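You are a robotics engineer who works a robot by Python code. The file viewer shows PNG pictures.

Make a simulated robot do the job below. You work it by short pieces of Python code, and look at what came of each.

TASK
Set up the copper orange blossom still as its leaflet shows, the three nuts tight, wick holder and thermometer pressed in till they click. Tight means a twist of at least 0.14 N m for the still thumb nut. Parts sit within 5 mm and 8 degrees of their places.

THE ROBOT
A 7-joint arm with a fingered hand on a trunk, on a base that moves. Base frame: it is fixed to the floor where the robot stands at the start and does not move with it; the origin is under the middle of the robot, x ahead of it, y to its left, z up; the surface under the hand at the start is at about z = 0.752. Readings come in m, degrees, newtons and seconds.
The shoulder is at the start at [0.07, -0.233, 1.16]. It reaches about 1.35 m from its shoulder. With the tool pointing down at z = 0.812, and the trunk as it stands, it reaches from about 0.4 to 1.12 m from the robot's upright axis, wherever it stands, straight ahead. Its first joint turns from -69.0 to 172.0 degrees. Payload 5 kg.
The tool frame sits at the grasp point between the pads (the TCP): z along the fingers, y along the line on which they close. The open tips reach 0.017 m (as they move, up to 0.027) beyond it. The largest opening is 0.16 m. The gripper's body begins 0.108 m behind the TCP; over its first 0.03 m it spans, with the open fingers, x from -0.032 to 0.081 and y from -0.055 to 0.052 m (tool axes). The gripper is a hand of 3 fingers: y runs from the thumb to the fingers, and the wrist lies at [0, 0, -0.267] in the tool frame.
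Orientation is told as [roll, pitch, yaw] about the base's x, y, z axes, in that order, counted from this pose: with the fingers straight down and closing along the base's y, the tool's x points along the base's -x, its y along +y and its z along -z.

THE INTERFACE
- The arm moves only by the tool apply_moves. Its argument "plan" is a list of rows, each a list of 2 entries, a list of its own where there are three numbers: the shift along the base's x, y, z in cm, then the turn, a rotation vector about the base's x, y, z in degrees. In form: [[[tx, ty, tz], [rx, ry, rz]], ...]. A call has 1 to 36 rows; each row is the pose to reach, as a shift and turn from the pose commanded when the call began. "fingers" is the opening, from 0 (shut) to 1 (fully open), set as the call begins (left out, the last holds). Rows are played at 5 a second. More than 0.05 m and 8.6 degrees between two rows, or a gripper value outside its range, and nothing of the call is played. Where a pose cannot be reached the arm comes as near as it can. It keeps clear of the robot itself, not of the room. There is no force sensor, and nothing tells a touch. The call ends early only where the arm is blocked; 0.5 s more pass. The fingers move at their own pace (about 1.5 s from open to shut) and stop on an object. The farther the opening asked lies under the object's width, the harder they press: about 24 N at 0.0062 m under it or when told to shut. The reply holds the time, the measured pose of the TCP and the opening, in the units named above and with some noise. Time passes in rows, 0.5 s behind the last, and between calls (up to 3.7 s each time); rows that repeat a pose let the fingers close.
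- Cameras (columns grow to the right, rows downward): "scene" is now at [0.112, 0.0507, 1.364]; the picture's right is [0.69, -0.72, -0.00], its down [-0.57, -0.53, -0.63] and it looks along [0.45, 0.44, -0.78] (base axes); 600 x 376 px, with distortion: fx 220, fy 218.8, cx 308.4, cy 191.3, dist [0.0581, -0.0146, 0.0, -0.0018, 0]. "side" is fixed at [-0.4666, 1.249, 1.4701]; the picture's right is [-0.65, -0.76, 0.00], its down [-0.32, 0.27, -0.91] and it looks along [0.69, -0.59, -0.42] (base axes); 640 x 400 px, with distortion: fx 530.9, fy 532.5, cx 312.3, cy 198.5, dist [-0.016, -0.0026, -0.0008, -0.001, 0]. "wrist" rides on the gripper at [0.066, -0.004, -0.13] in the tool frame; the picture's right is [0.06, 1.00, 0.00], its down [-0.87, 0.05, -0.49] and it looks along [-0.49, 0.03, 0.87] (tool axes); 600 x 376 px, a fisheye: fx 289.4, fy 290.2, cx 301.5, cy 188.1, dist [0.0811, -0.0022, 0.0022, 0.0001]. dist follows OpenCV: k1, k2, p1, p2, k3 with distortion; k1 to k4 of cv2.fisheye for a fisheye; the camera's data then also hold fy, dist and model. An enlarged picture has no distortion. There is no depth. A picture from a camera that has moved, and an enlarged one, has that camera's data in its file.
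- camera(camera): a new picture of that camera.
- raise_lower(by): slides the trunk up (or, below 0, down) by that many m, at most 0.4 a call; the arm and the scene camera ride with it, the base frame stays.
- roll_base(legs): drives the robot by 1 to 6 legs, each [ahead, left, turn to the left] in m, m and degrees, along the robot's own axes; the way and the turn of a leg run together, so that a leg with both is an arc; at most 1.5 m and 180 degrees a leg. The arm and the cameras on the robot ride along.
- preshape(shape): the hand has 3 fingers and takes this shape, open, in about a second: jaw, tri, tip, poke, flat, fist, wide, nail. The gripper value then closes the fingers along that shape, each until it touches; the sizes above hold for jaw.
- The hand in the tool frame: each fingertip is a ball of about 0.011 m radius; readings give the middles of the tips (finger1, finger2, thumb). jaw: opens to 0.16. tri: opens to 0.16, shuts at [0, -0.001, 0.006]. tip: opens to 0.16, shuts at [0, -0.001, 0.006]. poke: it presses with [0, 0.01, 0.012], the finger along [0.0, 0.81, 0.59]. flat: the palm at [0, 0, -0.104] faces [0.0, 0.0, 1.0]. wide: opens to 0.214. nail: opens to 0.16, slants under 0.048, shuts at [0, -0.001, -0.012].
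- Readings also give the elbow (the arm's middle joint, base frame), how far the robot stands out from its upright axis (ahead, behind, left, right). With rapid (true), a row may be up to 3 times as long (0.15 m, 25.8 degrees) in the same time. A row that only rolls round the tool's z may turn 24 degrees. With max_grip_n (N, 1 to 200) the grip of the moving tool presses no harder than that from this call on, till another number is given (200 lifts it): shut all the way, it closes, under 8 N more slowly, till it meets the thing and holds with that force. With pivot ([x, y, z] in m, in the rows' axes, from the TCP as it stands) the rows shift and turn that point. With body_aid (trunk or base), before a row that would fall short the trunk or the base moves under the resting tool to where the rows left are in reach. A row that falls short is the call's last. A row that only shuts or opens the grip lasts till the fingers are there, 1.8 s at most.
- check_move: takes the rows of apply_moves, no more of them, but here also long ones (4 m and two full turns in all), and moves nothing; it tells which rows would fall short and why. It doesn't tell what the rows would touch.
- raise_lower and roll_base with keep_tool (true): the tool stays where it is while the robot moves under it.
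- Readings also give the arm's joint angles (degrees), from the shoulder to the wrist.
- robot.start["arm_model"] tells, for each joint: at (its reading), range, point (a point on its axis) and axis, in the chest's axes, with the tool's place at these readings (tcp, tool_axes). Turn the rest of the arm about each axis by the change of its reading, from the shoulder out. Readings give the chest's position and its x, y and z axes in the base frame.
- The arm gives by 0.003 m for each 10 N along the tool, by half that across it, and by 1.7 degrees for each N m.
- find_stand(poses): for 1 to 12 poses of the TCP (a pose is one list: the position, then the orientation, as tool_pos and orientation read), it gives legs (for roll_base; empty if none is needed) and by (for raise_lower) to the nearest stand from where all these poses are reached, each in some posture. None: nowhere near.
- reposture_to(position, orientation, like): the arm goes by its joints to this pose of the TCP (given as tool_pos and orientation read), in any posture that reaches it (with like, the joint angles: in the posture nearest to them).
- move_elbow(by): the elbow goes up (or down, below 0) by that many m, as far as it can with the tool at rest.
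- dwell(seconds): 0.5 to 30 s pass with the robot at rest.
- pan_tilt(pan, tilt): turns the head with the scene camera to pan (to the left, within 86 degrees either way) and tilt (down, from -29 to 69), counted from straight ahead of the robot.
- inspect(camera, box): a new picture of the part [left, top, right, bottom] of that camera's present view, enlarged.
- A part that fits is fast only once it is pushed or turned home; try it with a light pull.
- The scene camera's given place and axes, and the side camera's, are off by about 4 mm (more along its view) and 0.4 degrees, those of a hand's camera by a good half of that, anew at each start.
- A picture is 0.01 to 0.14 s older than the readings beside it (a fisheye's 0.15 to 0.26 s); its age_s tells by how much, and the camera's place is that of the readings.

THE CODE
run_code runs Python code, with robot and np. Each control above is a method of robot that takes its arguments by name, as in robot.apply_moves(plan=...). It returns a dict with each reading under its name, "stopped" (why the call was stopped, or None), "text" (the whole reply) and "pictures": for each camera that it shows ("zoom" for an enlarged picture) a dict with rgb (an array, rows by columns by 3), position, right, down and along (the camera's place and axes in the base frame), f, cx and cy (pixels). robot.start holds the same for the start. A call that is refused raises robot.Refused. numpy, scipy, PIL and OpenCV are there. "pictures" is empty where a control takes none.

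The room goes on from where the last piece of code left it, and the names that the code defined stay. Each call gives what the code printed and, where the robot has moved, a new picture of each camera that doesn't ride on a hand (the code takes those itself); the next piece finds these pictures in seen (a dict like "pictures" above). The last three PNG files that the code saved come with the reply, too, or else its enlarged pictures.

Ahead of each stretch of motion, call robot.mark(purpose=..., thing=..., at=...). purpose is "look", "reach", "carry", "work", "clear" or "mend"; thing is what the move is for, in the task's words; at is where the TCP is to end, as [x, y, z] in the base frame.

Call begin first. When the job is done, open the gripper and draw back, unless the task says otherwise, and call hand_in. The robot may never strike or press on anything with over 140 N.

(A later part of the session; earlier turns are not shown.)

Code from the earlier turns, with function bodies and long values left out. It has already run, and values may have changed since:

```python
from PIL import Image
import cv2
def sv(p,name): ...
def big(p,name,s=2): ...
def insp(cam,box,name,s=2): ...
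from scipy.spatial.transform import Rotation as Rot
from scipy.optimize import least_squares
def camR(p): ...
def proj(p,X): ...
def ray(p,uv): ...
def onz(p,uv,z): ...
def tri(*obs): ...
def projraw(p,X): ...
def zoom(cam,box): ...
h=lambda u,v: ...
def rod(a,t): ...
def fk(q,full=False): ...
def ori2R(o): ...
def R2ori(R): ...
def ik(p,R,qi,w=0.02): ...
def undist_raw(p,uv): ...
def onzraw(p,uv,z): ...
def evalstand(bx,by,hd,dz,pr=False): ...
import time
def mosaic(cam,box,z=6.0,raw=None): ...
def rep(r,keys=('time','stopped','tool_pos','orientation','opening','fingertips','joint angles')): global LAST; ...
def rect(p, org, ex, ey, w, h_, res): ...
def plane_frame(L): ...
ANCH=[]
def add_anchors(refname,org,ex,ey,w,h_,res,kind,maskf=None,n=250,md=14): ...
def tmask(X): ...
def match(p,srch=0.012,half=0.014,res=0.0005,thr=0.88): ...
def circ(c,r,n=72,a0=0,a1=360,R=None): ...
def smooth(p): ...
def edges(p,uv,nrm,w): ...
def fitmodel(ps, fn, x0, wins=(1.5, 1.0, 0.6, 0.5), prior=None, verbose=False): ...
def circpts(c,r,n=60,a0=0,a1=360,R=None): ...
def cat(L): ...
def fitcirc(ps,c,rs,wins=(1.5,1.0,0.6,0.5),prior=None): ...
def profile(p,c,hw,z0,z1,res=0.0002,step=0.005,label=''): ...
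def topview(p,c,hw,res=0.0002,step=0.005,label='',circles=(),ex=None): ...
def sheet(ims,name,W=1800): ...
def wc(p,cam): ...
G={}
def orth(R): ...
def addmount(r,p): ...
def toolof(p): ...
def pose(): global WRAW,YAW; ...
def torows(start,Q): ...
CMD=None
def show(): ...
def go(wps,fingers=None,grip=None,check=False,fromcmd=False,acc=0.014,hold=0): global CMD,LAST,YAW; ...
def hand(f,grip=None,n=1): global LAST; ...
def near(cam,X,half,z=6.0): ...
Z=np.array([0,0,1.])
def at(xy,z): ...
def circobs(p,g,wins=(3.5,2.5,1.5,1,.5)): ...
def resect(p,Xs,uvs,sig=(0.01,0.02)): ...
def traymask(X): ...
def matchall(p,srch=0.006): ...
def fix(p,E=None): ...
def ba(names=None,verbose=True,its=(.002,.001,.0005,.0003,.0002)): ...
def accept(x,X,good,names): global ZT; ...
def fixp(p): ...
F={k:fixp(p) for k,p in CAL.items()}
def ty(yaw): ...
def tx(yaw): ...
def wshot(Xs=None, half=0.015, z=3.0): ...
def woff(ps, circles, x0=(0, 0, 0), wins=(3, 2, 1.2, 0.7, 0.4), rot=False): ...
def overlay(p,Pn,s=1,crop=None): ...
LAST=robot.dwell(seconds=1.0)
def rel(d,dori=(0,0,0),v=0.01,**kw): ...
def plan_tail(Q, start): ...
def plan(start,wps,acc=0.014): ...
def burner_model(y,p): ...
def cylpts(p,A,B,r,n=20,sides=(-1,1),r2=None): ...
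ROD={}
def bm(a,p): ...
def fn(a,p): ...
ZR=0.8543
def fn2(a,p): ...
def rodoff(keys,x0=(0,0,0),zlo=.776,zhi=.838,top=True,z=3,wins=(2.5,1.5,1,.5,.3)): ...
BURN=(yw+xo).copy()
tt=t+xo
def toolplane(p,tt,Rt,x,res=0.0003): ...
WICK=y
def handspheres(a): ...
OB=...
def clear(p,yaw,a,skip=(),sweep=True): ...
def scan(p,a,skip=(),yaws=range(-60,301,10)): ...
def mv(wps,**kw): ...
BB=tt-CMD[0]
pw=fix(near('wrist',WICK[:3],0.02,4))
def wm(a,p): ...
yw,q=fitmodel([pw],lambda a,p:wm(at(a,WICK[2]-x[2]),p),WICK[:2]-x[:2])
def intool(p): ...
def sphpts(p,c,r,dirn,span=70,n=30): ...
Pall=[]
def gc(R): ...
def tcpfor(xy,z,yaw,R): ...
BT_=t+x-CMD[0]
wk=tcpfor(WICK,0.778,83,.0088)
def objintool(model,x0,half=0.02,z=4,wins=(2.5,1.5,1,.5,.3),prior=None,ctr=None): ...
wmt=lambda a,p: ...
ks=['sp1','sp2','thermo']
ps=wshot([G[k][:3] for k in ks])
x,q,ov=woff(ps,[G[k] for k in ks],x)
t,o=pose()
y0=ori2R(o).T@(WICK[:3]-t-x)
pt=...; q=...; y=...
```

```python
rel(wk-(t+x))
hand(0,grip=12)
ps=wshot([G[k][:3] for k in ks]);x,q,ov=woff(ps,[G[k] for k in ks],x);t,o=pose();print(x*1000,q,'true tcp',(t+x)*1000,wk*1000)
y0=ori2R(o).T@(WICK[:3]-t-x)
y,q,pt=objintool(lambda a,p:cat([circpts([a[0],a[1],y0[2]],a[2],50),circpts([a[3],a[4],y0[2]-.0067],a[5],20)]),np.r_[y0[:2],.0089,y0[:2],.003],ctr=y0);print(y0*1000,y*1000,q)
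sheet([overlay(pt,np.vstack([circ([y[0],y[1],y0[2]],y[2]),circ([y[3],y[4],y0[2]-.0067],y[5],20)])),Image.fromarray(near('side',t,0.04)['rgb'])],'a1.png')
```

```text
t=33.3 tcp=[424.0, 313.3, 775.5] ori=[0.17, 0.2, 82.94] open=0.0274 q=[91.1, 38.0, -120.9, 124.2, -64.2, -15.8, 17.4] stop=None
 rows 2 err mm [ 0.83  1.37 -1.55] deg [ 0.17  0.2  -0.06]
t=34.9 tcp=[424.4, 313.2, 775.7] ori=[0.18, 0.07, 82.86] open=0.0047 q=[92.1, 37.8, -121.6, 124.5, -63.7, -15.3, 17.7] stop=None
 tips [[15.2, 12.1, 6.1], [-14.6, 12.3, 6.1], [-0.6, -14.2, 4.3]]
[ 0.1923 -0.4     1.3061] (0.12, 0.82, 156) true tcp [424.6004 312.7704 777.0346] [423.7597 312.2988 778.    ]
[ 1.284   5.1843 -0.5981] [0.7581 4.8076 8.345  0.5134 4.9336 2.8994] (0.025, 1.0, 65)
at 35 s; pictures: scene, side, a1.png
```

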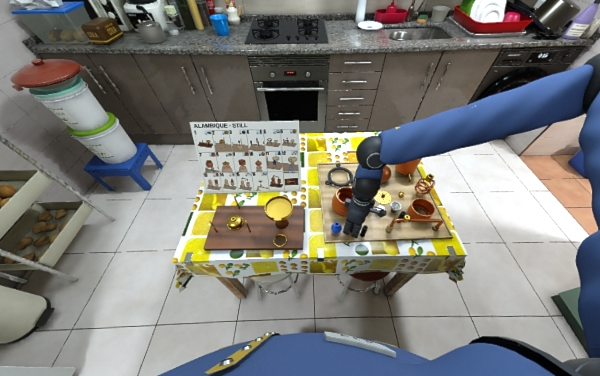

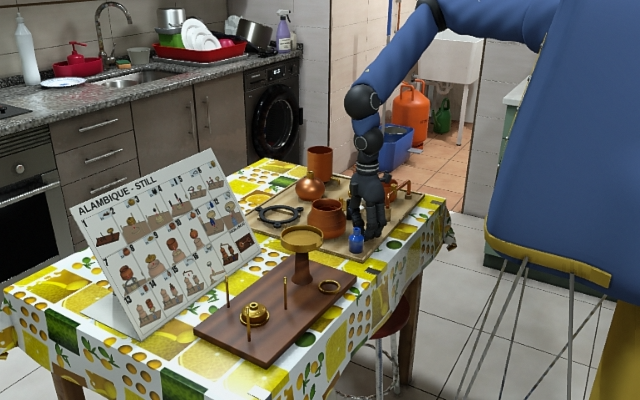

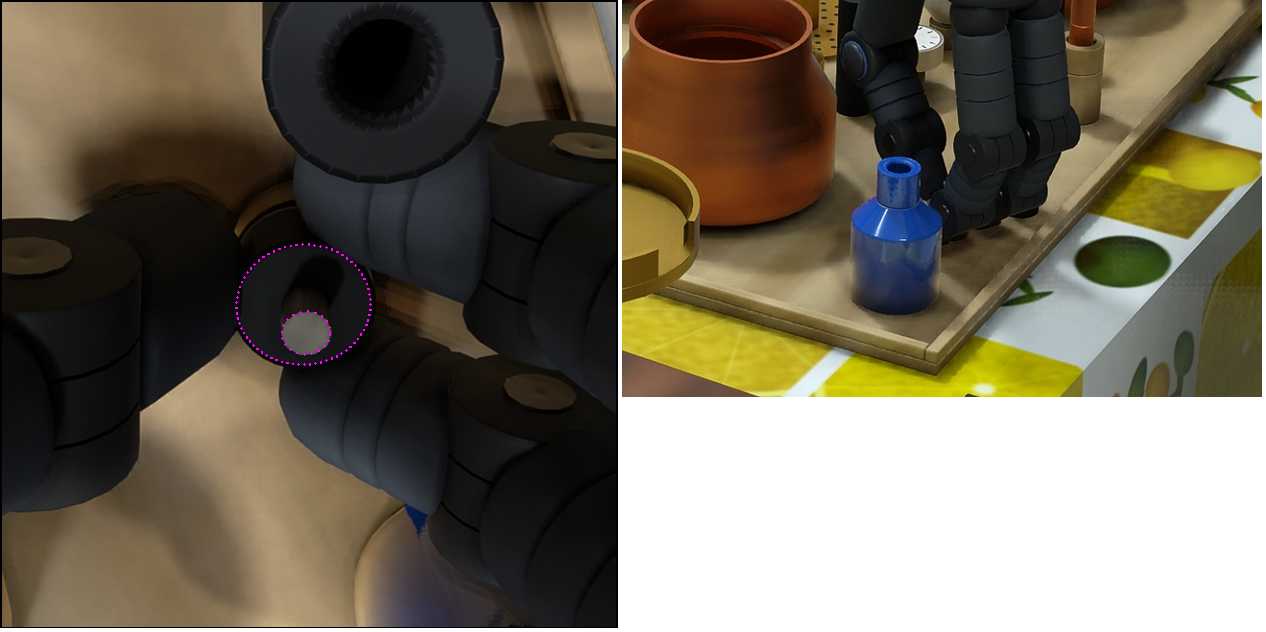

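```python
WT=np.array([0.0006,0.0049,-0.0006])
oB=np.array([-0.25,-0.22,87.])
hv=at(BURN,0.832)-ori2R([0,0,87])@np.r_[WT[:2],0]
robot.mark(purpose='carry',thing='wick holder',at=at(hv,0.819).tolist())
c=CMD[0]
mv([(at(c,0.80),83,0.012),(at(c,0.95),83,0.04,0.07),(at(hv-BB,0.95),oB,0.045,0.06),(hv-BB,oB,0.03)])
t,o=pose();xo,q,ov=rodoff('BC',np.zeros(3),zlo=.778);print(xo*1000,q,'bias',(t+xo-CMD[0])*1000)
ps_=fix(near('side',t-0.012*Z,0.03));pw=near('wrist',t-0.012*Z,0.022,5);pc=fix(near('scene',t-0.012*Z,0.03))
w0=t+xo+ori2R(o)@WT
sheet([overlay(*a,1,20) for a in ov]+[Image.fromarray(pw['rgb']),profile(ps_,w0,0.025,0.795,0.845,res=0.0001),profile(pc,w0,0.025,0.795,0.845,res=0.0001)],'a1.png')
```

```text
t=40.2 tcp=[315.4, 755.6, 832.8] ori=[0.05, 0.15, 87.08] open=0.0048 q=[95.6, -9.3, -113.2, 95.2, -65.7, 3.3, 34.9] stop=None
 rows 22 err mm [-0.26  1.88  0.26] deg [0.3  0.37 0.08]
[ 0.6622 -1.4375 -0.0065] (0.047, 0.99, 100) bias [0.3998 0.4378 0.2505]
at 40 s; pictures: scene, side, a1.png
```

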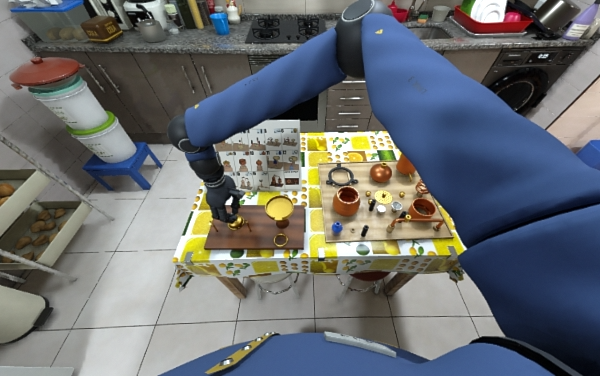

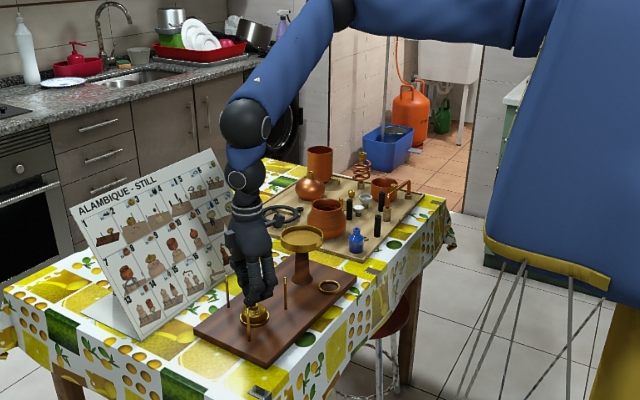

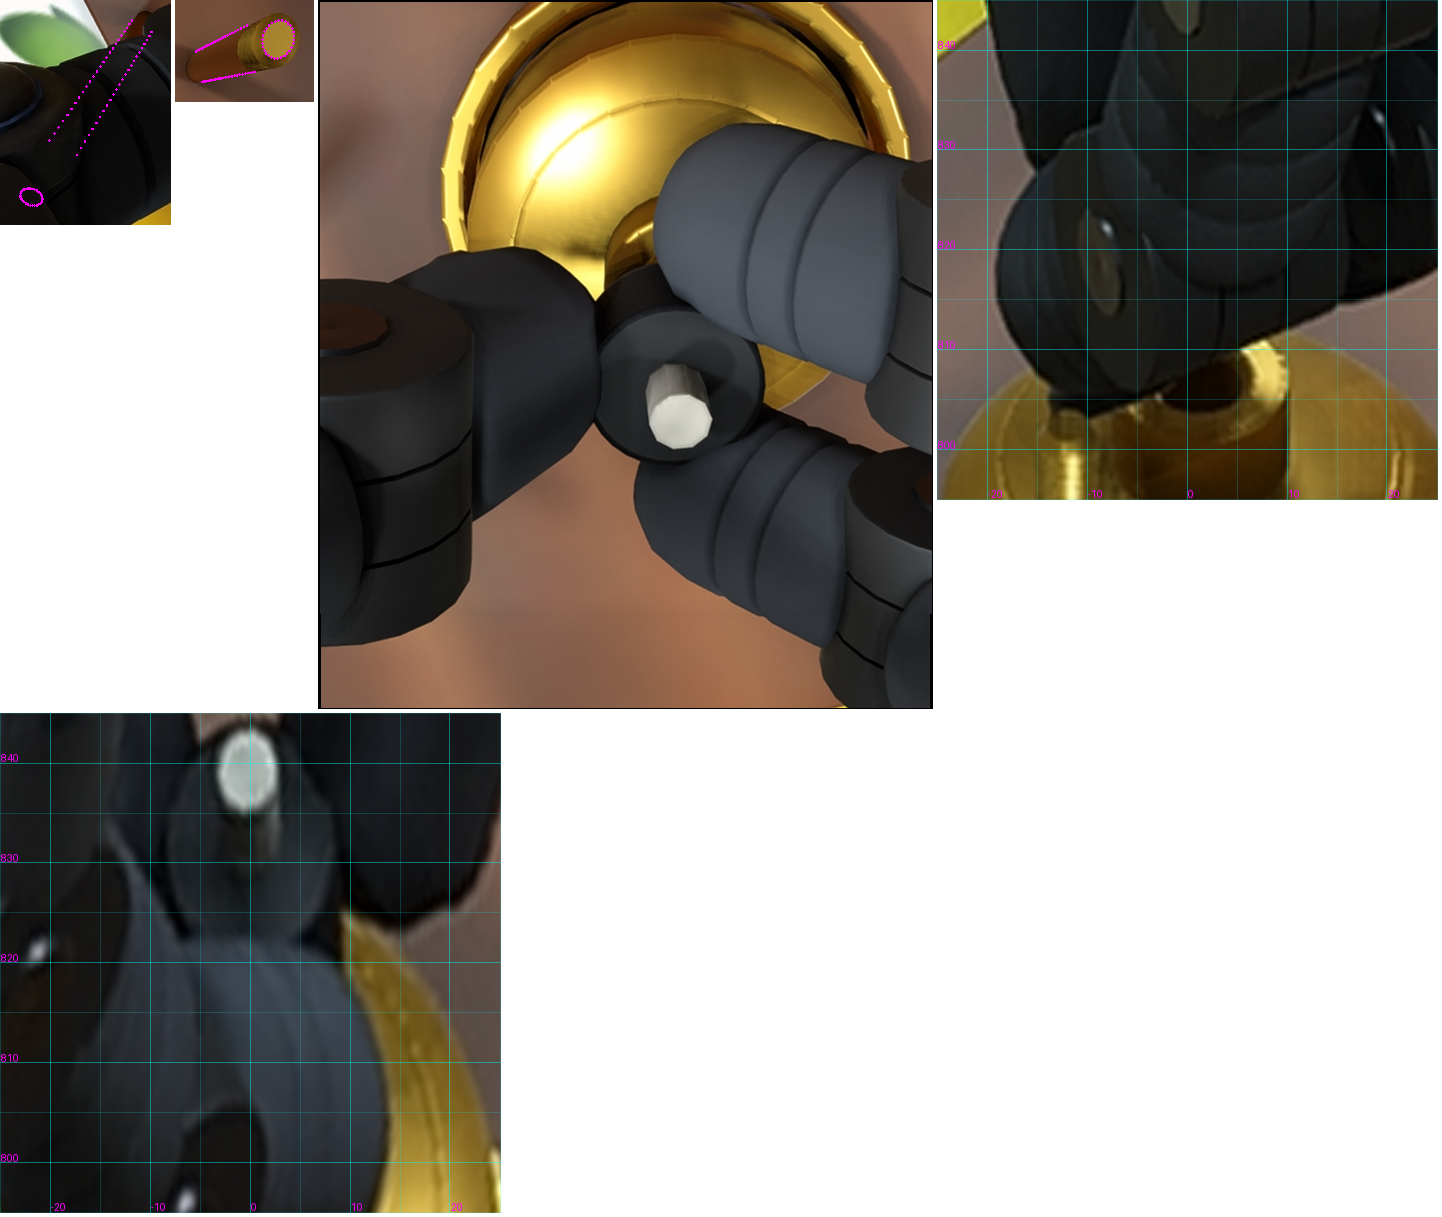

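```python
def scenefix(p):
    # refine a scene picture's pose on the tablecloth landmarks seen in a wide picture at the same moment
    return fix(p)
pwb=fix(near('wrist',at(BURN,.795)+0.012*tx(87),0.03,4));prC=fix(near('wrist',at(ROD['C'],.815),(.006,.006,.04),4));prA=fix(near('wrist',at(ROD['A'],.815),(.006,.006,.04),3))
hd_=87+180
def fn(a,p):
    if p is pwb: L=[circpts(at(BURN,BURN[2]-.0072)-a,.01986,40,hd_-5,hd_+85),circpts(at(BURN,BURN[2]-.0128)-a,.0259,40,hd_-30,hd_+80)]
    else:
        k='C' if p is prC else 'A';L=[cylpts(p,at(ROD[k],.778)-a,at(ROD[k],.838)-a,.003,25)]+([circpts(at(ROD[k],ZR)-a,.002,30)] if k=='C' else [])
    return cat(L)
xo,q=fitmodel([pwb,prC,prA],fn,xo,wins=(2,1.2,.7,.4));print(xo*1000,q)
pt=intool(pw)
def wm2(a,p): return cat([circpts(a[:3],.00895,60),circpts([a[3],a[4],a[2]-.0067],.00292,30)])
y,q=fitmodel([pt],wm2,np.r_[WT,WT[:2]],wins=(1,.7,.4,.3));print('in tool',y*1000,q)
Rt=ori2R(o);wtop=t+xo+Rt@np.array([y[3],y[4],y[2]-.0067]);wb=t+xo+Rt@y[:3];print('wick top',wtop*1000,'body',wb*1000,'burner',BURN*1000)
pwf=fix(pw);pwf['position']=pwf['position']+xo
y3,q=fitmodel([pc,pwf],lambda a,p:circpts(a,.00292,30),wtop,wins=(1.5,1,.5));print('stereo top',y3*1000,q)
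y4,q=fitmodel([pc],lambda a,p:cat([cylpts(pc,at(ROD[k],.778)-np.r_[a,0],at(ROD[k],.838)-np.r_[a,0],.0029,25) for k in 'ABC']),[0,0]);print('scene check',y4*1000,q)
sheet([overlay(p,fn(xo,p)[0],1,20) for p in (pwb,prC,prA)]+[overlay(pt,wm2(y,pt)[0],2,40),overlay(pc,circ(y3,.0029,12),3,100)],'a1.png')
```

```text
[ 0.6427 -1.485  -0.3651] (0.061, 0.97, 162)
in tool [-0.9045  5.4737  1.9528 -0.8128  5.5427] (0.057, 0.93, 70)
wick top [310.5987 755.1969 837.2112] body [310.666  755.2673 830.511 ] burner [309.5225 753.3975 807.6445]
stereo top [310.7605 753.7713 839.7255] (0.085, 0.98, 60)
scene check [ 0.0175 -0.0091] (0.102, 0.83, 110)
at 40 s; pictures: a1.png
```

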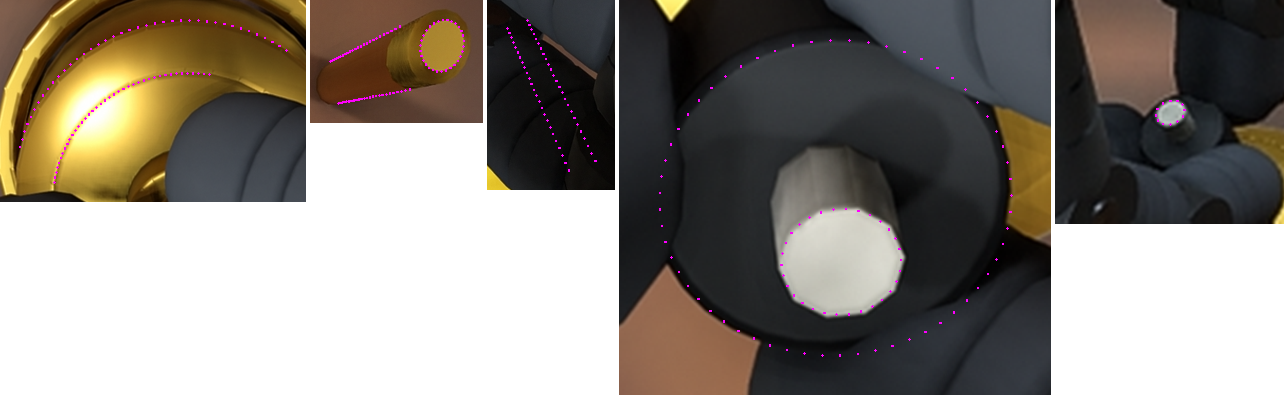

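```python
def measure_wick(xo,guess):
    t,o=pose()
    pwb=fix(near('wrist',at(BURN,.795)+0.012*tx(87),0.03,4));prC=fix(near('wrist',at(ROD['C'],.815),(.006,.006,.04),4))
    def fn(a,p):
        if p is pwb: L=[circpts(at(BURN,BURN[2]-.0072)-a,.01986,40,hd_-5,hd_+75),circpts(at(BURN,BURN[2]-.0128)-a,.0259,40,hd_-30,hd_+70)]
        else: L=[cylpts(p,at(ROD['C'],.778)-a,at(ROD['C'],.838)-a,.003,25),circpts(at(ROD['C'],ZR)-a,.002,30)]
        return cat(L)
    xo,q=fitmodel([pwb,prC],fn,xo,wins=(2.5,2,1.2,.7,.4));print('off',xo*1000,q,'bias',(t+xo-CMD[0])*1000)
    g=t+xo+ori2R(o)@guess
    pw=fix(near('wrist',g-xo,0.012,5));pw['position']=pw['position']+xo;pc=fix(near('scene',g,0.03))
    y3,q=fitmodel([pc,pw],lambda a,p:circpts(a,.00295,30),g,wins=(2,1.5,1,.5));gt=ori2R(o).T@(y3-t-xo);print('wick top',y3*1000,q,'err',(y3-BURN)*1000,'in tool',gt*1000)
    sheet([overlay(p,fn(xo,p)[0],1,60) for p in (pwb,prC)]+[overlay(pw,circ(y3,.0029,20),1,200),overlay(pc,circ(y3,.0029,12),3,150),Image.fromarray(near('side',g-0.015*Z,0.03)['rgb'])],'a1.png')
    return xo,y3,gt
gt=ori2R(o).T@(y3-t-xo)
rel([-0.0012,-0.0004,-0.005])
xo,y3,gt=measure_wick(xo,gt)
```

```text
t=40.7 tcp=[314.9, 753.8, 826.1] ori=[0.08, 0.12, 87.05] open=0.0048 q=[95.2, -9.4, -113.5, 95.1, -65.6, 3.0, 34.9] stop=None
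 rows 2 err mm [ 0.41  0.46 -1.5 ] deg [0.33 0.34 0.05]
off [ 0.3159 -0.6005  3.5802] (0.062, 0.98, 158) bias [ 0.7272 -0.1379  2.0815]
wick top [310.0911 753.491  834.0128] (0.06, 0.85, 46) err [ 0.5686  0.0935 26.3683] in tool [-0.0546  5.1601 -4.3547]
at 41 s; pictures: scene, side, a1.png
```

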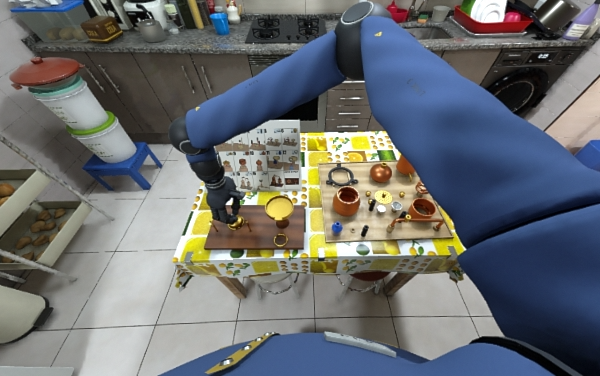

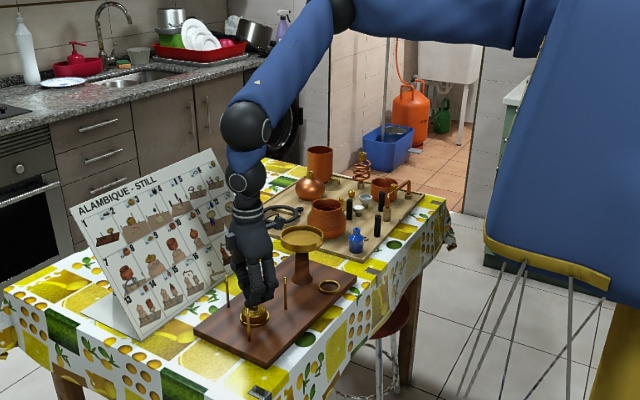

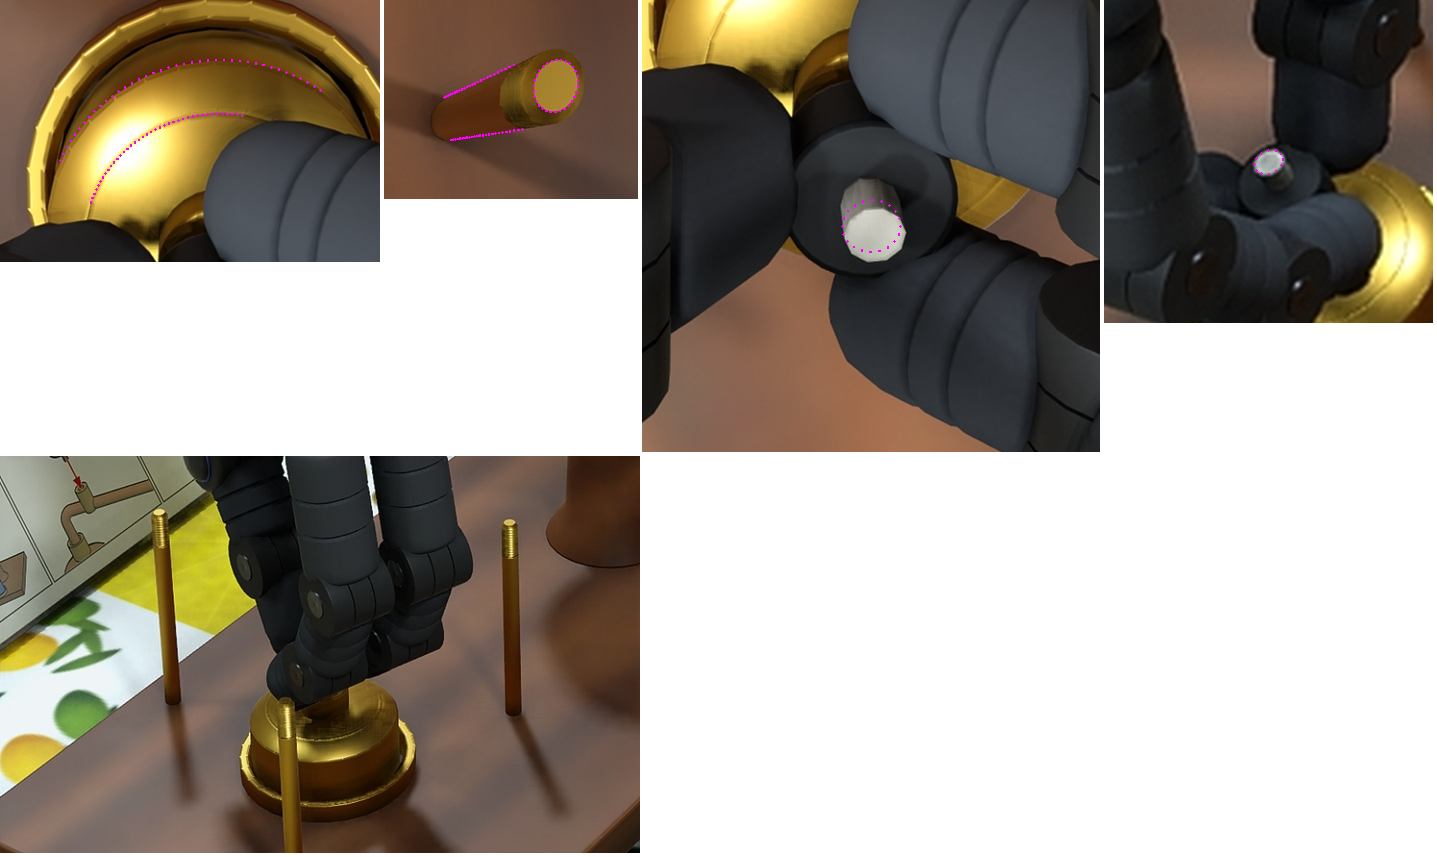

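```python
def plan_tail(Q,start):
    prev=Q[-2] if len(Q)>1 else np.r_[start[0],start[1]]
    d=prev-Q[-1];return np.vstack([Q[:-1]]+[Q[-1]+d*k for k in TAIL])
TAIL=(0.10,0.02,0.004,0)
LAST=robot.dwell(seconds=0.5);show()
xo,y3,gt=measure_wick(np.array([0.0003,-0.0006,0.001]),np.array([0.0006,0.0054,-0.0073]))
```

```text
t=41.2 tcp=[315.1, 753.7, 826.4] ori=[0.04, 0.1, 87.05] open=0.0048 q=[95.3, -9.3, -113.5, 95.1, -65.6, 2.9, 34.9] stop=None
off [-0.8982 -0.7864  0.8208] (0.072, 0.99, 159) bias [-0.3107 -0.3798 -0.356 ]
wick top [308.9225 752.1056 835.8116] (0.071, 0.98, 59) err [-0.5999 -1.2919 28.1671] in tool [ 1.0995  5.2324 -8.592 ]
at 41 s; pictures: scene, side, a1.png
```

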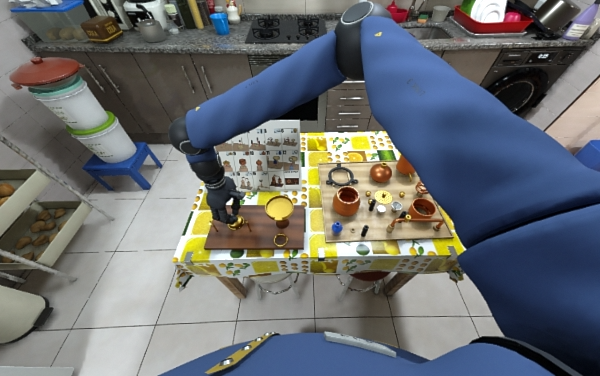

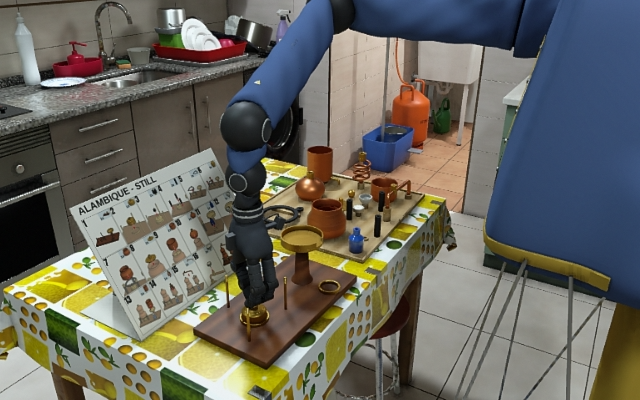

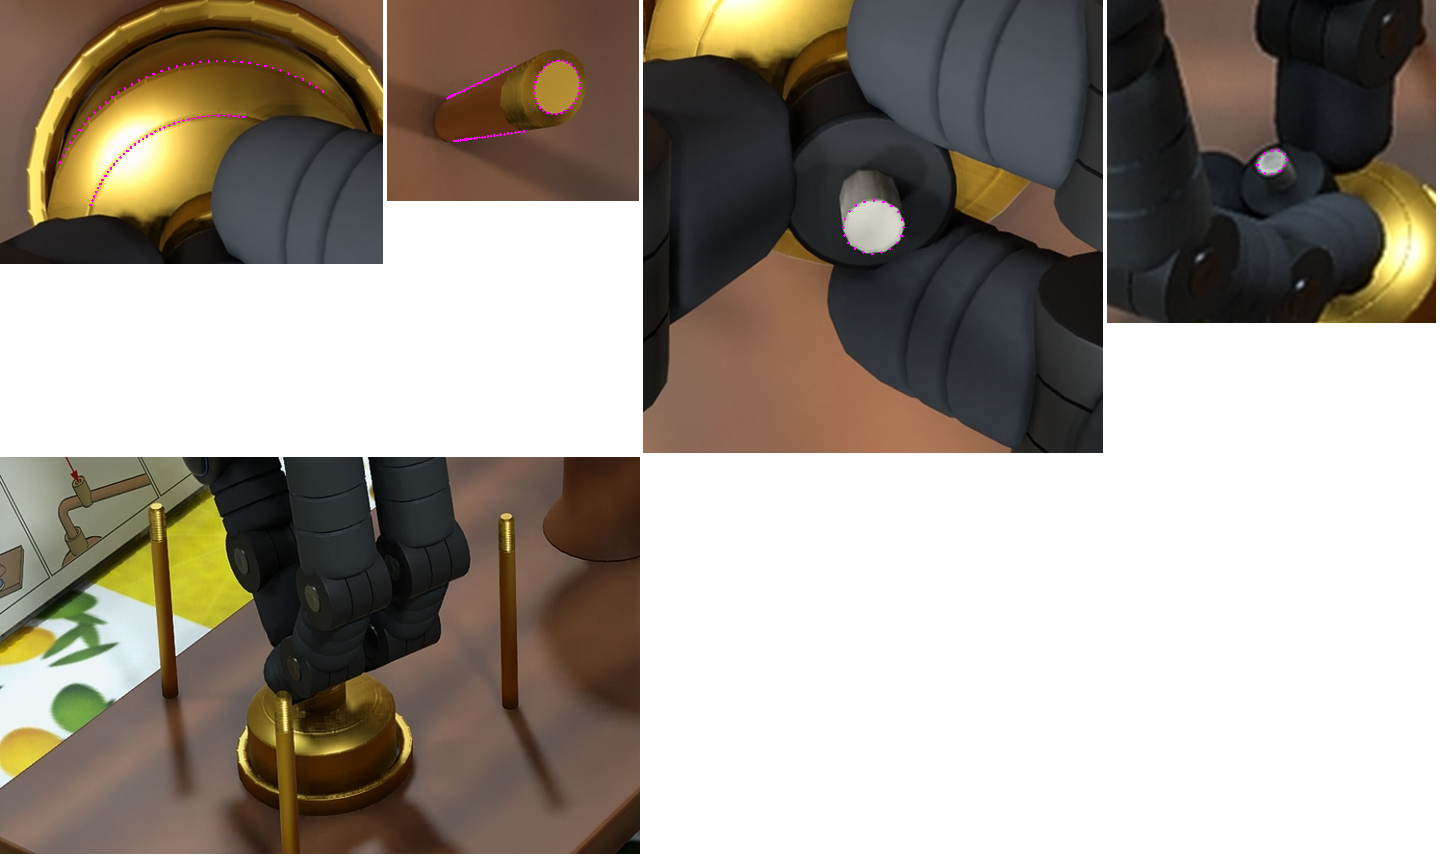

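```python
robot.mark(purpose='work',thing='wick holder',at=at(CMD[0],0.815).tolist())
c=CMD[0]+np.array([0.0005,0.0009,0])
mv([(c-0.001*Z,oB,0.003),(c-0.0082*Z,oB,0.003)])
print(LAST['fingertips'])
xo,y3,gt=measure_wick(xo,gt)
```

```text
t=42.5 tcp=[316.4, 754.5, 821.9] ori=[0.05, 0.18, 87.06] open=0.005 q=[94.8, -9.5, -113.7, 94.7, -65.4, 2.7, 34.6] stop=None
 rows 6 err mm [1.44 0.31 2.53] deg [0.3  0.4  0.06]
[[0.0152, 0.0121, 0.0061], [-0.0146, 0.0123, 0.0061], [-0.0001, -0.0139, 0.0046]]
off [-1.6415 -0.7037  1.9865] (0.03, 0.92, 137) bias [-0.204  -0.3897  4.5125]
wick top [309.161  754.6204 829.8704] (0.048, 0.7, 46) err [-0.3615  1.2229 22.2259] in tool [-0.5009  5.6828 -5.9843]
at 43 s; pictures: scene, side, a1.png
```

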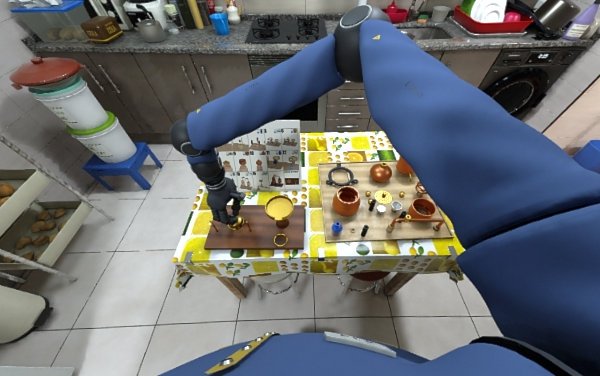

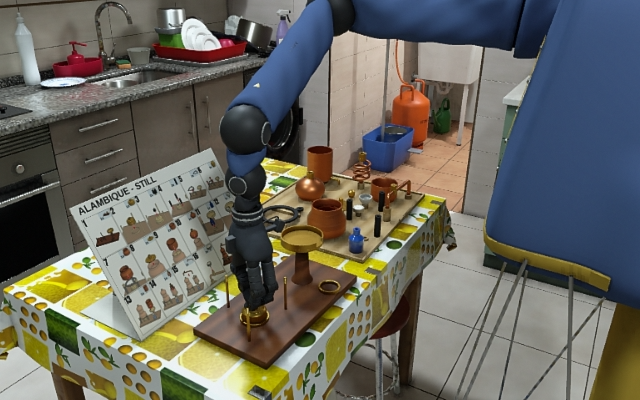

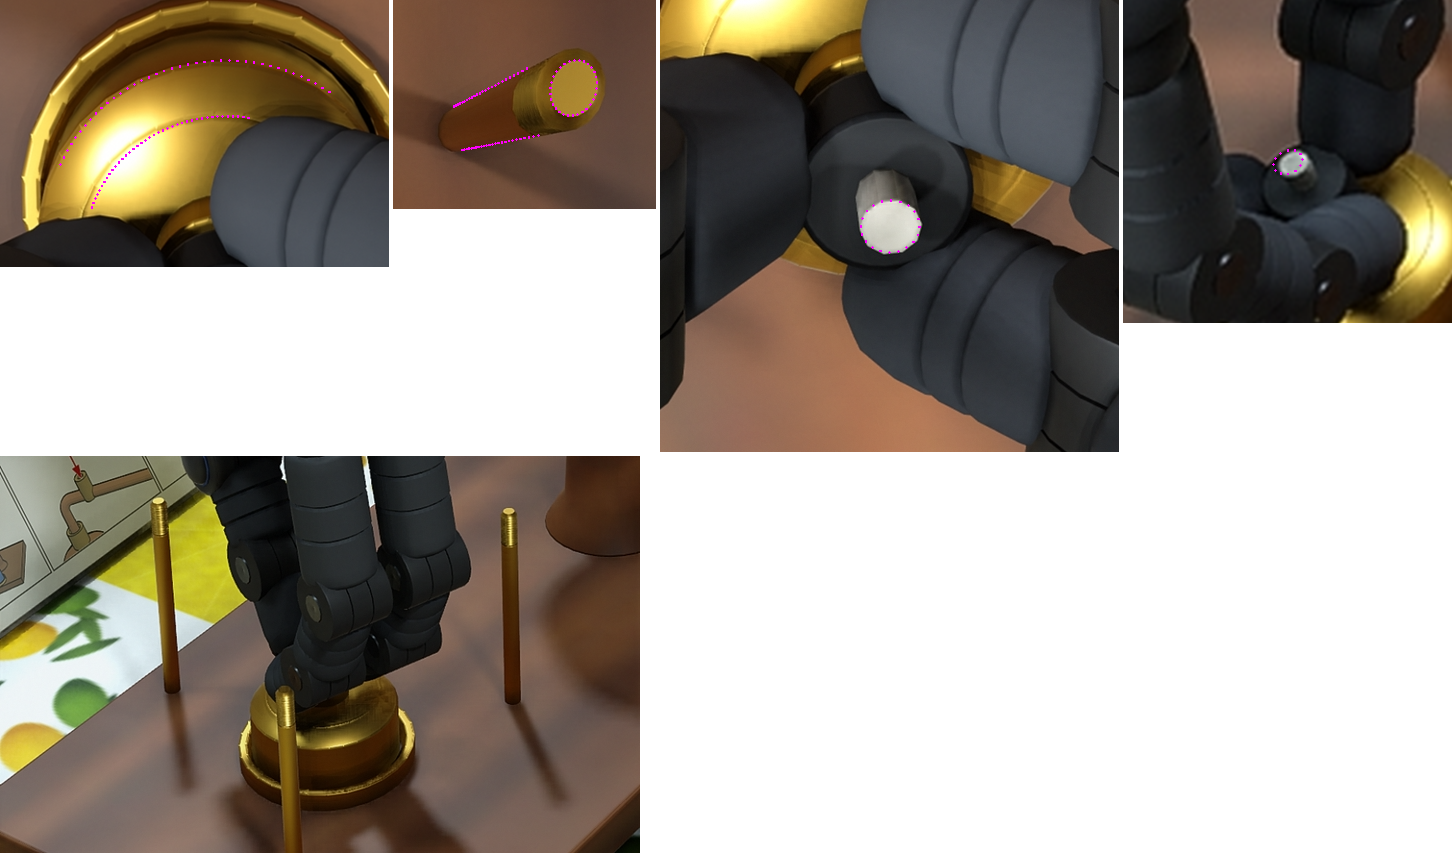

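```python
for a in ANCH:
    if a['kind']=='table' and not a.get('good'): a['bad']=True
def match2(pf,srch=0.004,half=0.010,res=0.0004,thr=0.9,kinds=('table','leaf'),maxd=9):
    out={};n=int(half/res);s=int(srch/res);H,W=pf['rgb'].shape[:2]
    for i,a in enumerate(ANCH):
        if a.get('bad') or not a.get('good') or a['kind'] not in kinds: continue
        X=a['X'];dep=(X-pf['position'])@pf['along']
        if dep<0.05 or np.linalg.norm(X-pf['position'])>maxd: continue
        uv=proj(pf,X)
        if not(10<uv[0]<W-10 and 10<uv[1]<H-10): continue
        key=('T',half,res)
        if key not in a:
            rf=F[a['ref']];a[key]=cv2.GaussianBlur(rect(rf,X-(a['ex']+a['ey'])*n*res,a['ex'],a['ey'],2*n+1,2*n+1,res),(0,0),1.5)
        I=cv2.GaussianBlur(rect(pf,X-(a['ex']+a['ey'])*(n+s)*res,a['ex'],a['ey'],2*(n+s)+1,2*(n+s)+1,res),(0,0),1.5)
        C=cv2.matchTemplate(I,a[key],cv2.TM_CCOEFF_NORMED);j,k=np.unravel_index(C.argmax(),C.shape)
        if C[j,k]<thr or j in(0,2*s) or k in(0,2*s): continue
        Gm=C[j-1:j+2,k-1:k+2];g=np.array([Gm[1,2]-Gm[1,0],Gm[2,1]-Gm[0,1]])/2
        Hs=np.array([[Gm[1,2]+Gm[1,0]-2*Gm[1,1],(Gm[2,2]+Gm[0,0]-Gm[0,2]-Gm[2,0])/4],[0,Gm[2,1]+Gm[0,1]-2*Gm[1,1]]]);Hs[1,0]=Hs[0,1]
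        ev=np.linalg.eigvalsh(-Hs)
        if ev[0]<=0 or ev[0]<0.1*ev[1]: continue
        dd=-np.linalg.solve(Hs,g);out[i]=proj(pf,X+a['ex']*(k+dd[0]-s)*res+a['ey']*(j+dd[1]-s)*res)
    return out
def applye(pf,e):
    o=dict(pf);R=camR(pf)@Rot.from_rotvec(e[3:6]).as_matrix().T;o.update(position=pf['position']+e[:3],right=R[0],down=R[1],along=R[2]);return o
def resect2(pf,ob,sp=0.002,sr=0.003):
    Xs=np.array([ANCH[i]['X'] for i in ob]);uvs=np.array(list(ob.values()));d=np.linalg.norm(Xs-pf['position'],axis=1)
    def f(e):
        q=applye(pf,e);c=(Xs-q['position'])@camR(q).T;c/=np.linalg.norm(c,axis=1)[:,None]
        m=np.c_[(uvs[:,0]-q['cx'])/q['f'],(uvs[:,1]-q['cy'])/q['f'],np.ones(len(uvs))];m/=np.linalg.norm(m,axis=1)[:,None]
        return np.r_[((c-m)*d[:,None]*1000).ravel(),e[:3]/sp*0.12,e[3:]/sr*0.12]
    s=least_squares(f,np.zeros(6),loss='soft_l1',f_scale=0.5,x_scale=1e-3);s=least_squares(f,s.x,loss='cauchy',f_scale=0.2,x_scale=1e-3)
    r=np.linalg.norm(s.fun[:-6].reshape(-1,3),axis=1);cov=np.linalg.inv(s.jac.T@s.jac)*0.12**2
    return s.x,(len(r),int((r<0.35).sum()),round(float(np.median(r)),2)),cov
def locate(verbose=True):
    t,o=pose();pf=fix(mosaic('wrist',[30,0,570,330],z=2));ob=match2(pf)
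    if len(ob)<5: print('few landmarks',len(ob));return np.zeros(6),t,ori2R(o)
    e,q,cov=resect2(pf,ob);dR=Rot.from_rotvec(e[3:]).as_matrix();tt=pf['position']+e[:3]+dR@(t-pf['position']);Rt=dR@ori2R(o)
    J=np.c_[np.eye(3),-np.cross(np.eye(3),t-pf['position']).T*-1];sdv=np.sqrt(np.diag(J@cov@J.T))
    oo=R2ori(Rt);oo[2]+=360*np.round((o[2]-oo[2])/360)
    if verbose: print('located',(tt*1000).round(2),oo.round(2),q,'sd',(sdv*1000).round(2),'bias',((tt-CMD[0])*1000).round(2),'vs read',((tt-t)*1000).round(2))
    return e,tt,Rt
def wpic(X,half,z,e): return applye(fix(near('wrist',X,half,z)),e)
def spic(X,half,verbose=False):
    p=fix(near('scene',X,half));w=fix(mosaic('scene',[175,120,470,275],z=2.5));ob=match2(w,srch=0.003,half=0.014,res=0.0007,thr=0.88)
    e,q,cov=resect2(w,ob,0.0005,0.0008)
    if verbose: print('scene',e[:3]*1000,np.degrees(e[3:]),q,'shift at target',(e[:3]+np.cross(e[3:],X-p['position']))*1000)
    return applye(p,e)
t0_=time.time();e,tt,Rt=locate();print(time.time()-t0_)
pc=spic(tt,0.03,True);print(time.time()-t0_)
g=tt+Rt@np.array([0.0006,0.0054,-0.0073]);pw=wpic(g,0.012,5,e)
y3,q=fitmodel([pc,pw],lambda a,p:circpts(a,.00295,30),g,wins=(2,1.5,1,.5));print('wick top',y3*1000,q,'in tool',Rt.T@(y3-tt)*1000)
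pwb=wpic(at(BURN,.795)+0.012*tx(87),0.03,4,e);prC=wpic(at(ROD['C'],.815),(.006,.006,.04),4,e);psd=fix(near('side',at(BURN,.80),0.035))
yb,q=fitmodel([pwb,psd],lambda a,p:cat([circpts(at(a,a[2]-.0072),.01986,40,hd_-5,hd_+75),circpts(at(a,a[2]-.0128),.0259,40,hd_-30,hd_+70)]) if p is pwb else cat([circpts(at(a,a[2]-.0072),.01986,40,70,220),cylpts(p,at(a,.783),at(a,.793),.026,10)]),BURN);print('burner',yb*1000,q)
yc,q=fitmodel([prC],lambda a,p:cat([cylpts(p,at(a,.778),at(a,.838),.003,25),circpts(at(a,ZR),.002,30)]),ROD['C']);print('rodC',(yc-ROD['C'])*1000,q)
sheet([overlay(pwb,circ(at(yb,yb[2]-.0072),.01986)),overlay(psd,circ(at(yb,yb[2]-.0072),.01986),2,100),overlay(pc,circ(y3,.0029,12),3,150)],'a1.png')
```

```text
located [314.39 753.64 822.14] [ 0.13  0.18 87.13] (19, 18, 0.06) sd [0.17 0.18 0.35] bias [-0.62 -0.56  2.77] vs read [-2.05 -0.87  0.24]
5.847348928451538
scene [0.3321 0.5446 0.1959] [-0.0512  0.0282 -0.0277] (250, 200, 0.19) shift at target [ 0.178  -0.2496 -0.3286]
11.679410934448242
wick top [309.0132 752.8374 830.3326] (0.081, 0.7, 57) in tool [ 1.101   5.3501 -8.1781]
burner [309.9661 752.7896 807.788 ] (0.053, 0.98, 124)
rodC [ 0.055 -0.067] (0.034, 1.0, 80)
at 43 s; pictures: a1.png
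```

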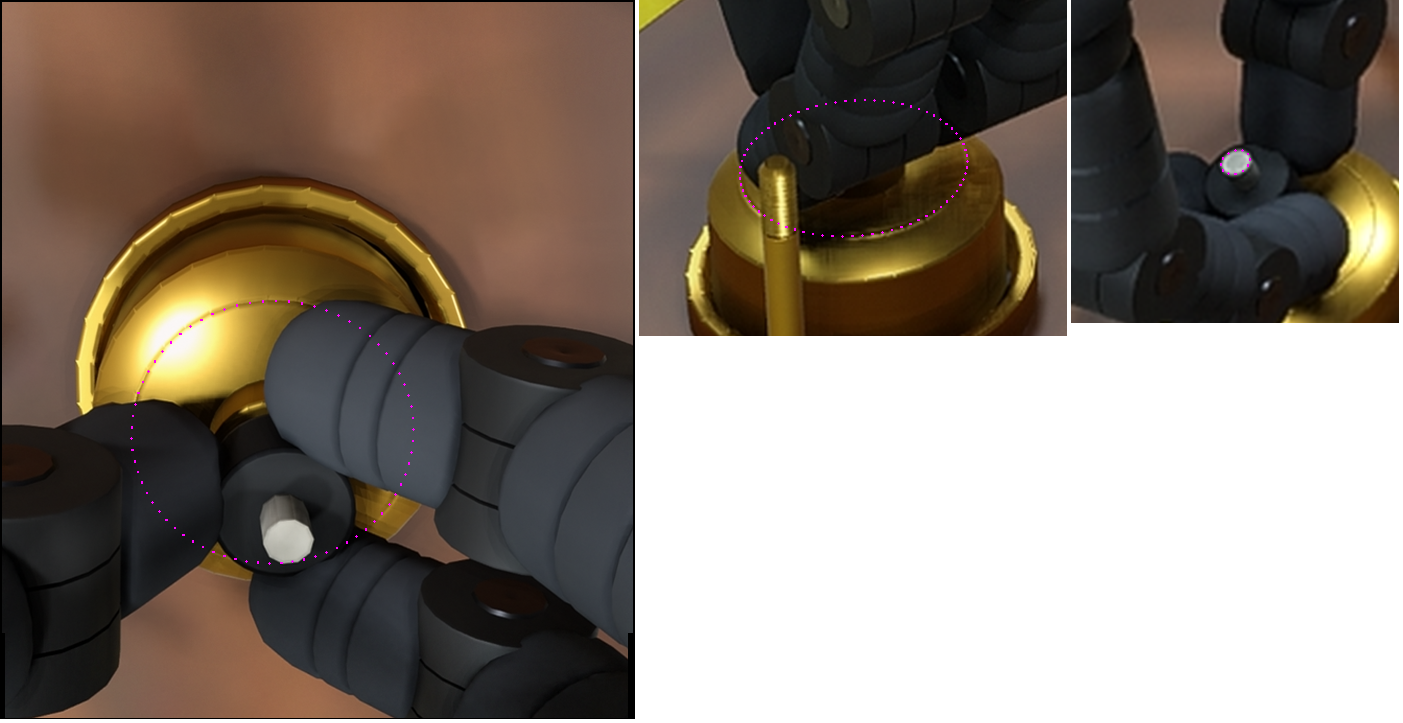

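```python
def wickstate():
    e,tt,Rt=locate();pc=spic(tt,0.03)
    g=tt+Rt@np.array([0.0008,0.0054,-0.008]);pw=wpic(g,0.012,5,e)
    y3,q=fitmodel([pc,pw],lambda a,p:circpts(a,.00295,30),g,wins=(2,1.5,1,.5));print('wick top',y3*1000,q,'in tool',Rt.T@(y3-tt)*1000,LAST['fingertips'])
    pwb=wpic(at(BURN,.795)+0.012*tx(87),0.03,4,e);psd=fix(near('side',at(BURN,.80),0.035))
    yb,q=fitmodel([pwb,psd],lambda a,p:cat([circpts(at(a,a[2]-.0072),.01986,40,hd_-5,hd_+75),circpts(at(a,a[2]-.0128),.0259,40,hd_-30,hd_+70)]) if p is pwb else cat([circpts(at(a,a[2]-.0072),.01986,40,70,220),cylpts(p,at(a,.783),at(a,.793),.026,10)]),BURN);print('burner',yb*1000,q)
    sheet([overlay(pwb,circ(at(yb,yb[2]-.0072),.01986)),overlay(psd,circ(at(yb,yb[2]-.0072),.01986),2,100),overlay(pc,circ(y3,.0029,12),3,150)],'a1.png')
    return y3,yb
rel([0.0005,0,-0.005],v=0.002,grip=18)
y3,yb=wickstate()
```

```text
t=43.8 tcp=[316.4, 756.0, 816.3] ori=[0.05, 0.18, 87.05] open=0.0052 q=[94.4, -9.6, -114.0, 94.3, -65.3, 2.5, 34.3] stop=None
 rows 6 err mm [0.86 1.82 1.93] deg [0.3  0.4  0.05]
located [314.94 753.75 817.2 ] [ 0.16  0.21 87.16] (18, 17, 0.07) sd [0.17 0.18 0.37] bias [-0.56 -0.45  2.83] vs read [-1.43 -2.27  0.9 ]
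wick top [309.6185 752.7498 826.419 ] (0.131, 0.8, 60) in tool [ 1.2987  5.295  -9.2017] [[0.0156, 0.0109, 0.0044], [-0.0153, 0.0105, 0.0057], [0.0004, -0.0129, 0.0042]]
burner [309.9891 752.877  807.7273] (0.062, 0.97, 116)
at 44 s; pictures: scene, side, a1.png
```

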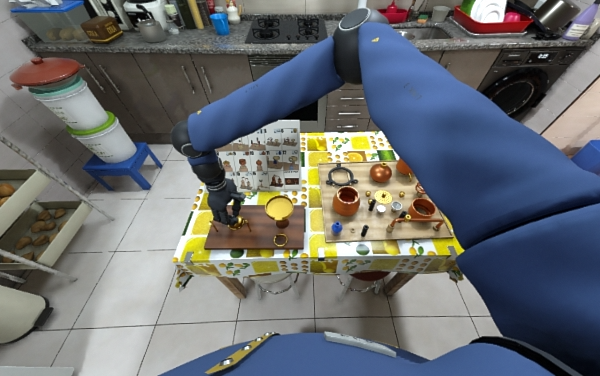

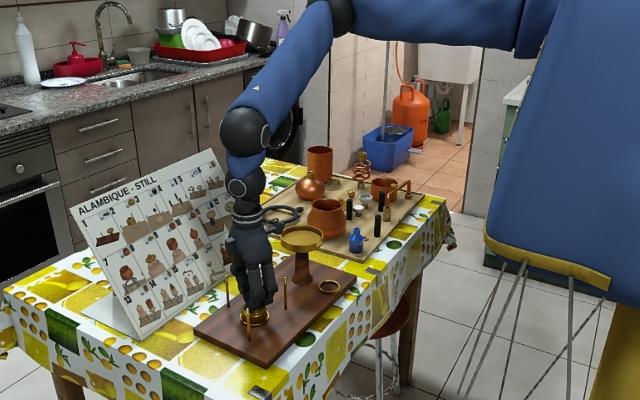

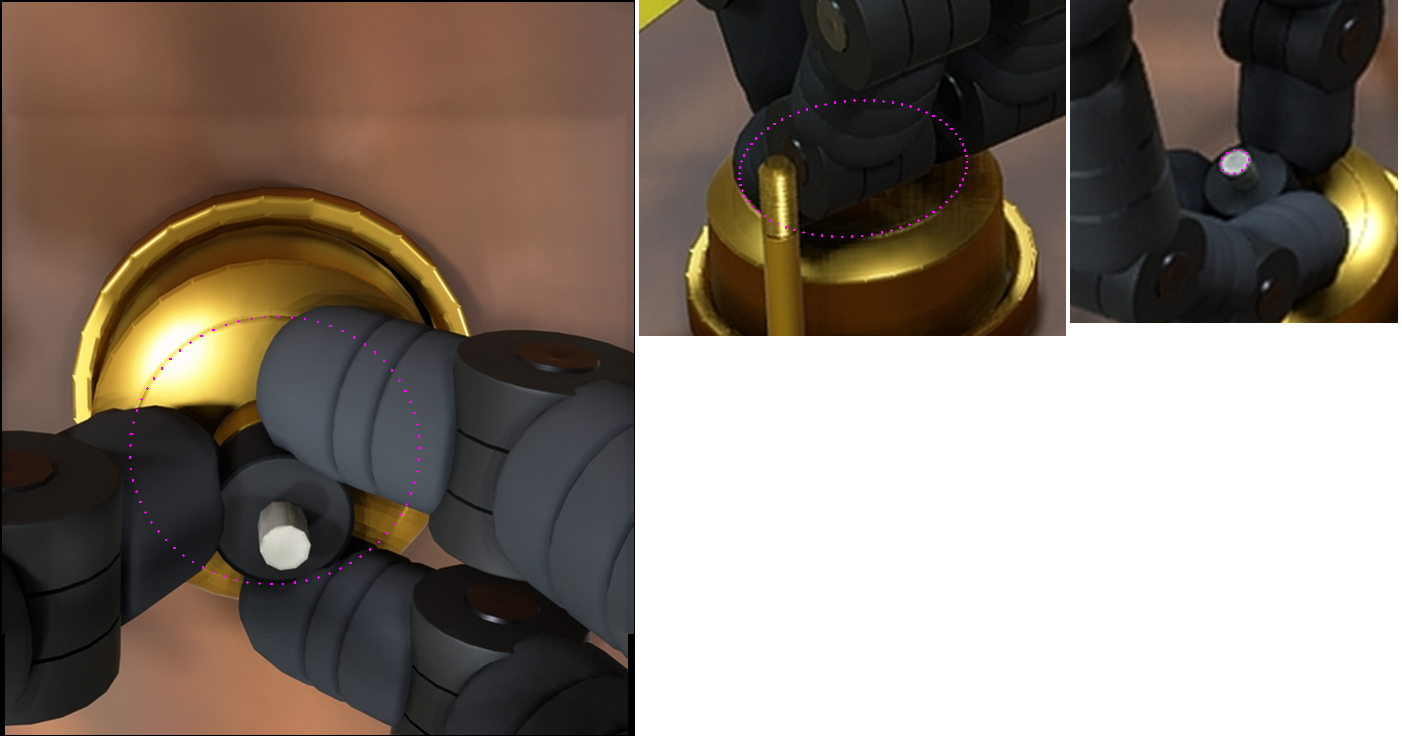

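```python
rel([0.0002,0,-0.0022],v=0.002)
y3,yb=wickstate()
```

```text
t=44.9 tcp=[315.9, 754.4, 816.5] ori=[0.13, 0.06, 87.07] open=0.0052 q=[94.4, -9.5, -114.0, 94.3, -65.2, 2.4, 34.3] stop=None
 rows 5 err mm [0.17 0.19 4.37] deg [0.38 0.28 0.07]
located [315.14 753.58 817.06] [ 0.19  0.09 87.2 ] (18, 17, 0.05) sd [0.17 0.18 0.36] bias [-0.57 -0.62  4.89] vs read [-0.74 -0.81  0.52]
wick top [309.7707 752.6547 826.2661] (0.13, 0.93, 60) in tool [ 1.2021  5.3517 -9.1855] [[0.0156, 0.0109, 0.0044], [-0.0153, 0.0105, 0.0057], [0.0004, -0.0129, 0.0042]]
burner [310.0804 752.7983 807.6938] (0.061, 0.96, 118)
at 45 s; pictures: scene, side, a1.png
```

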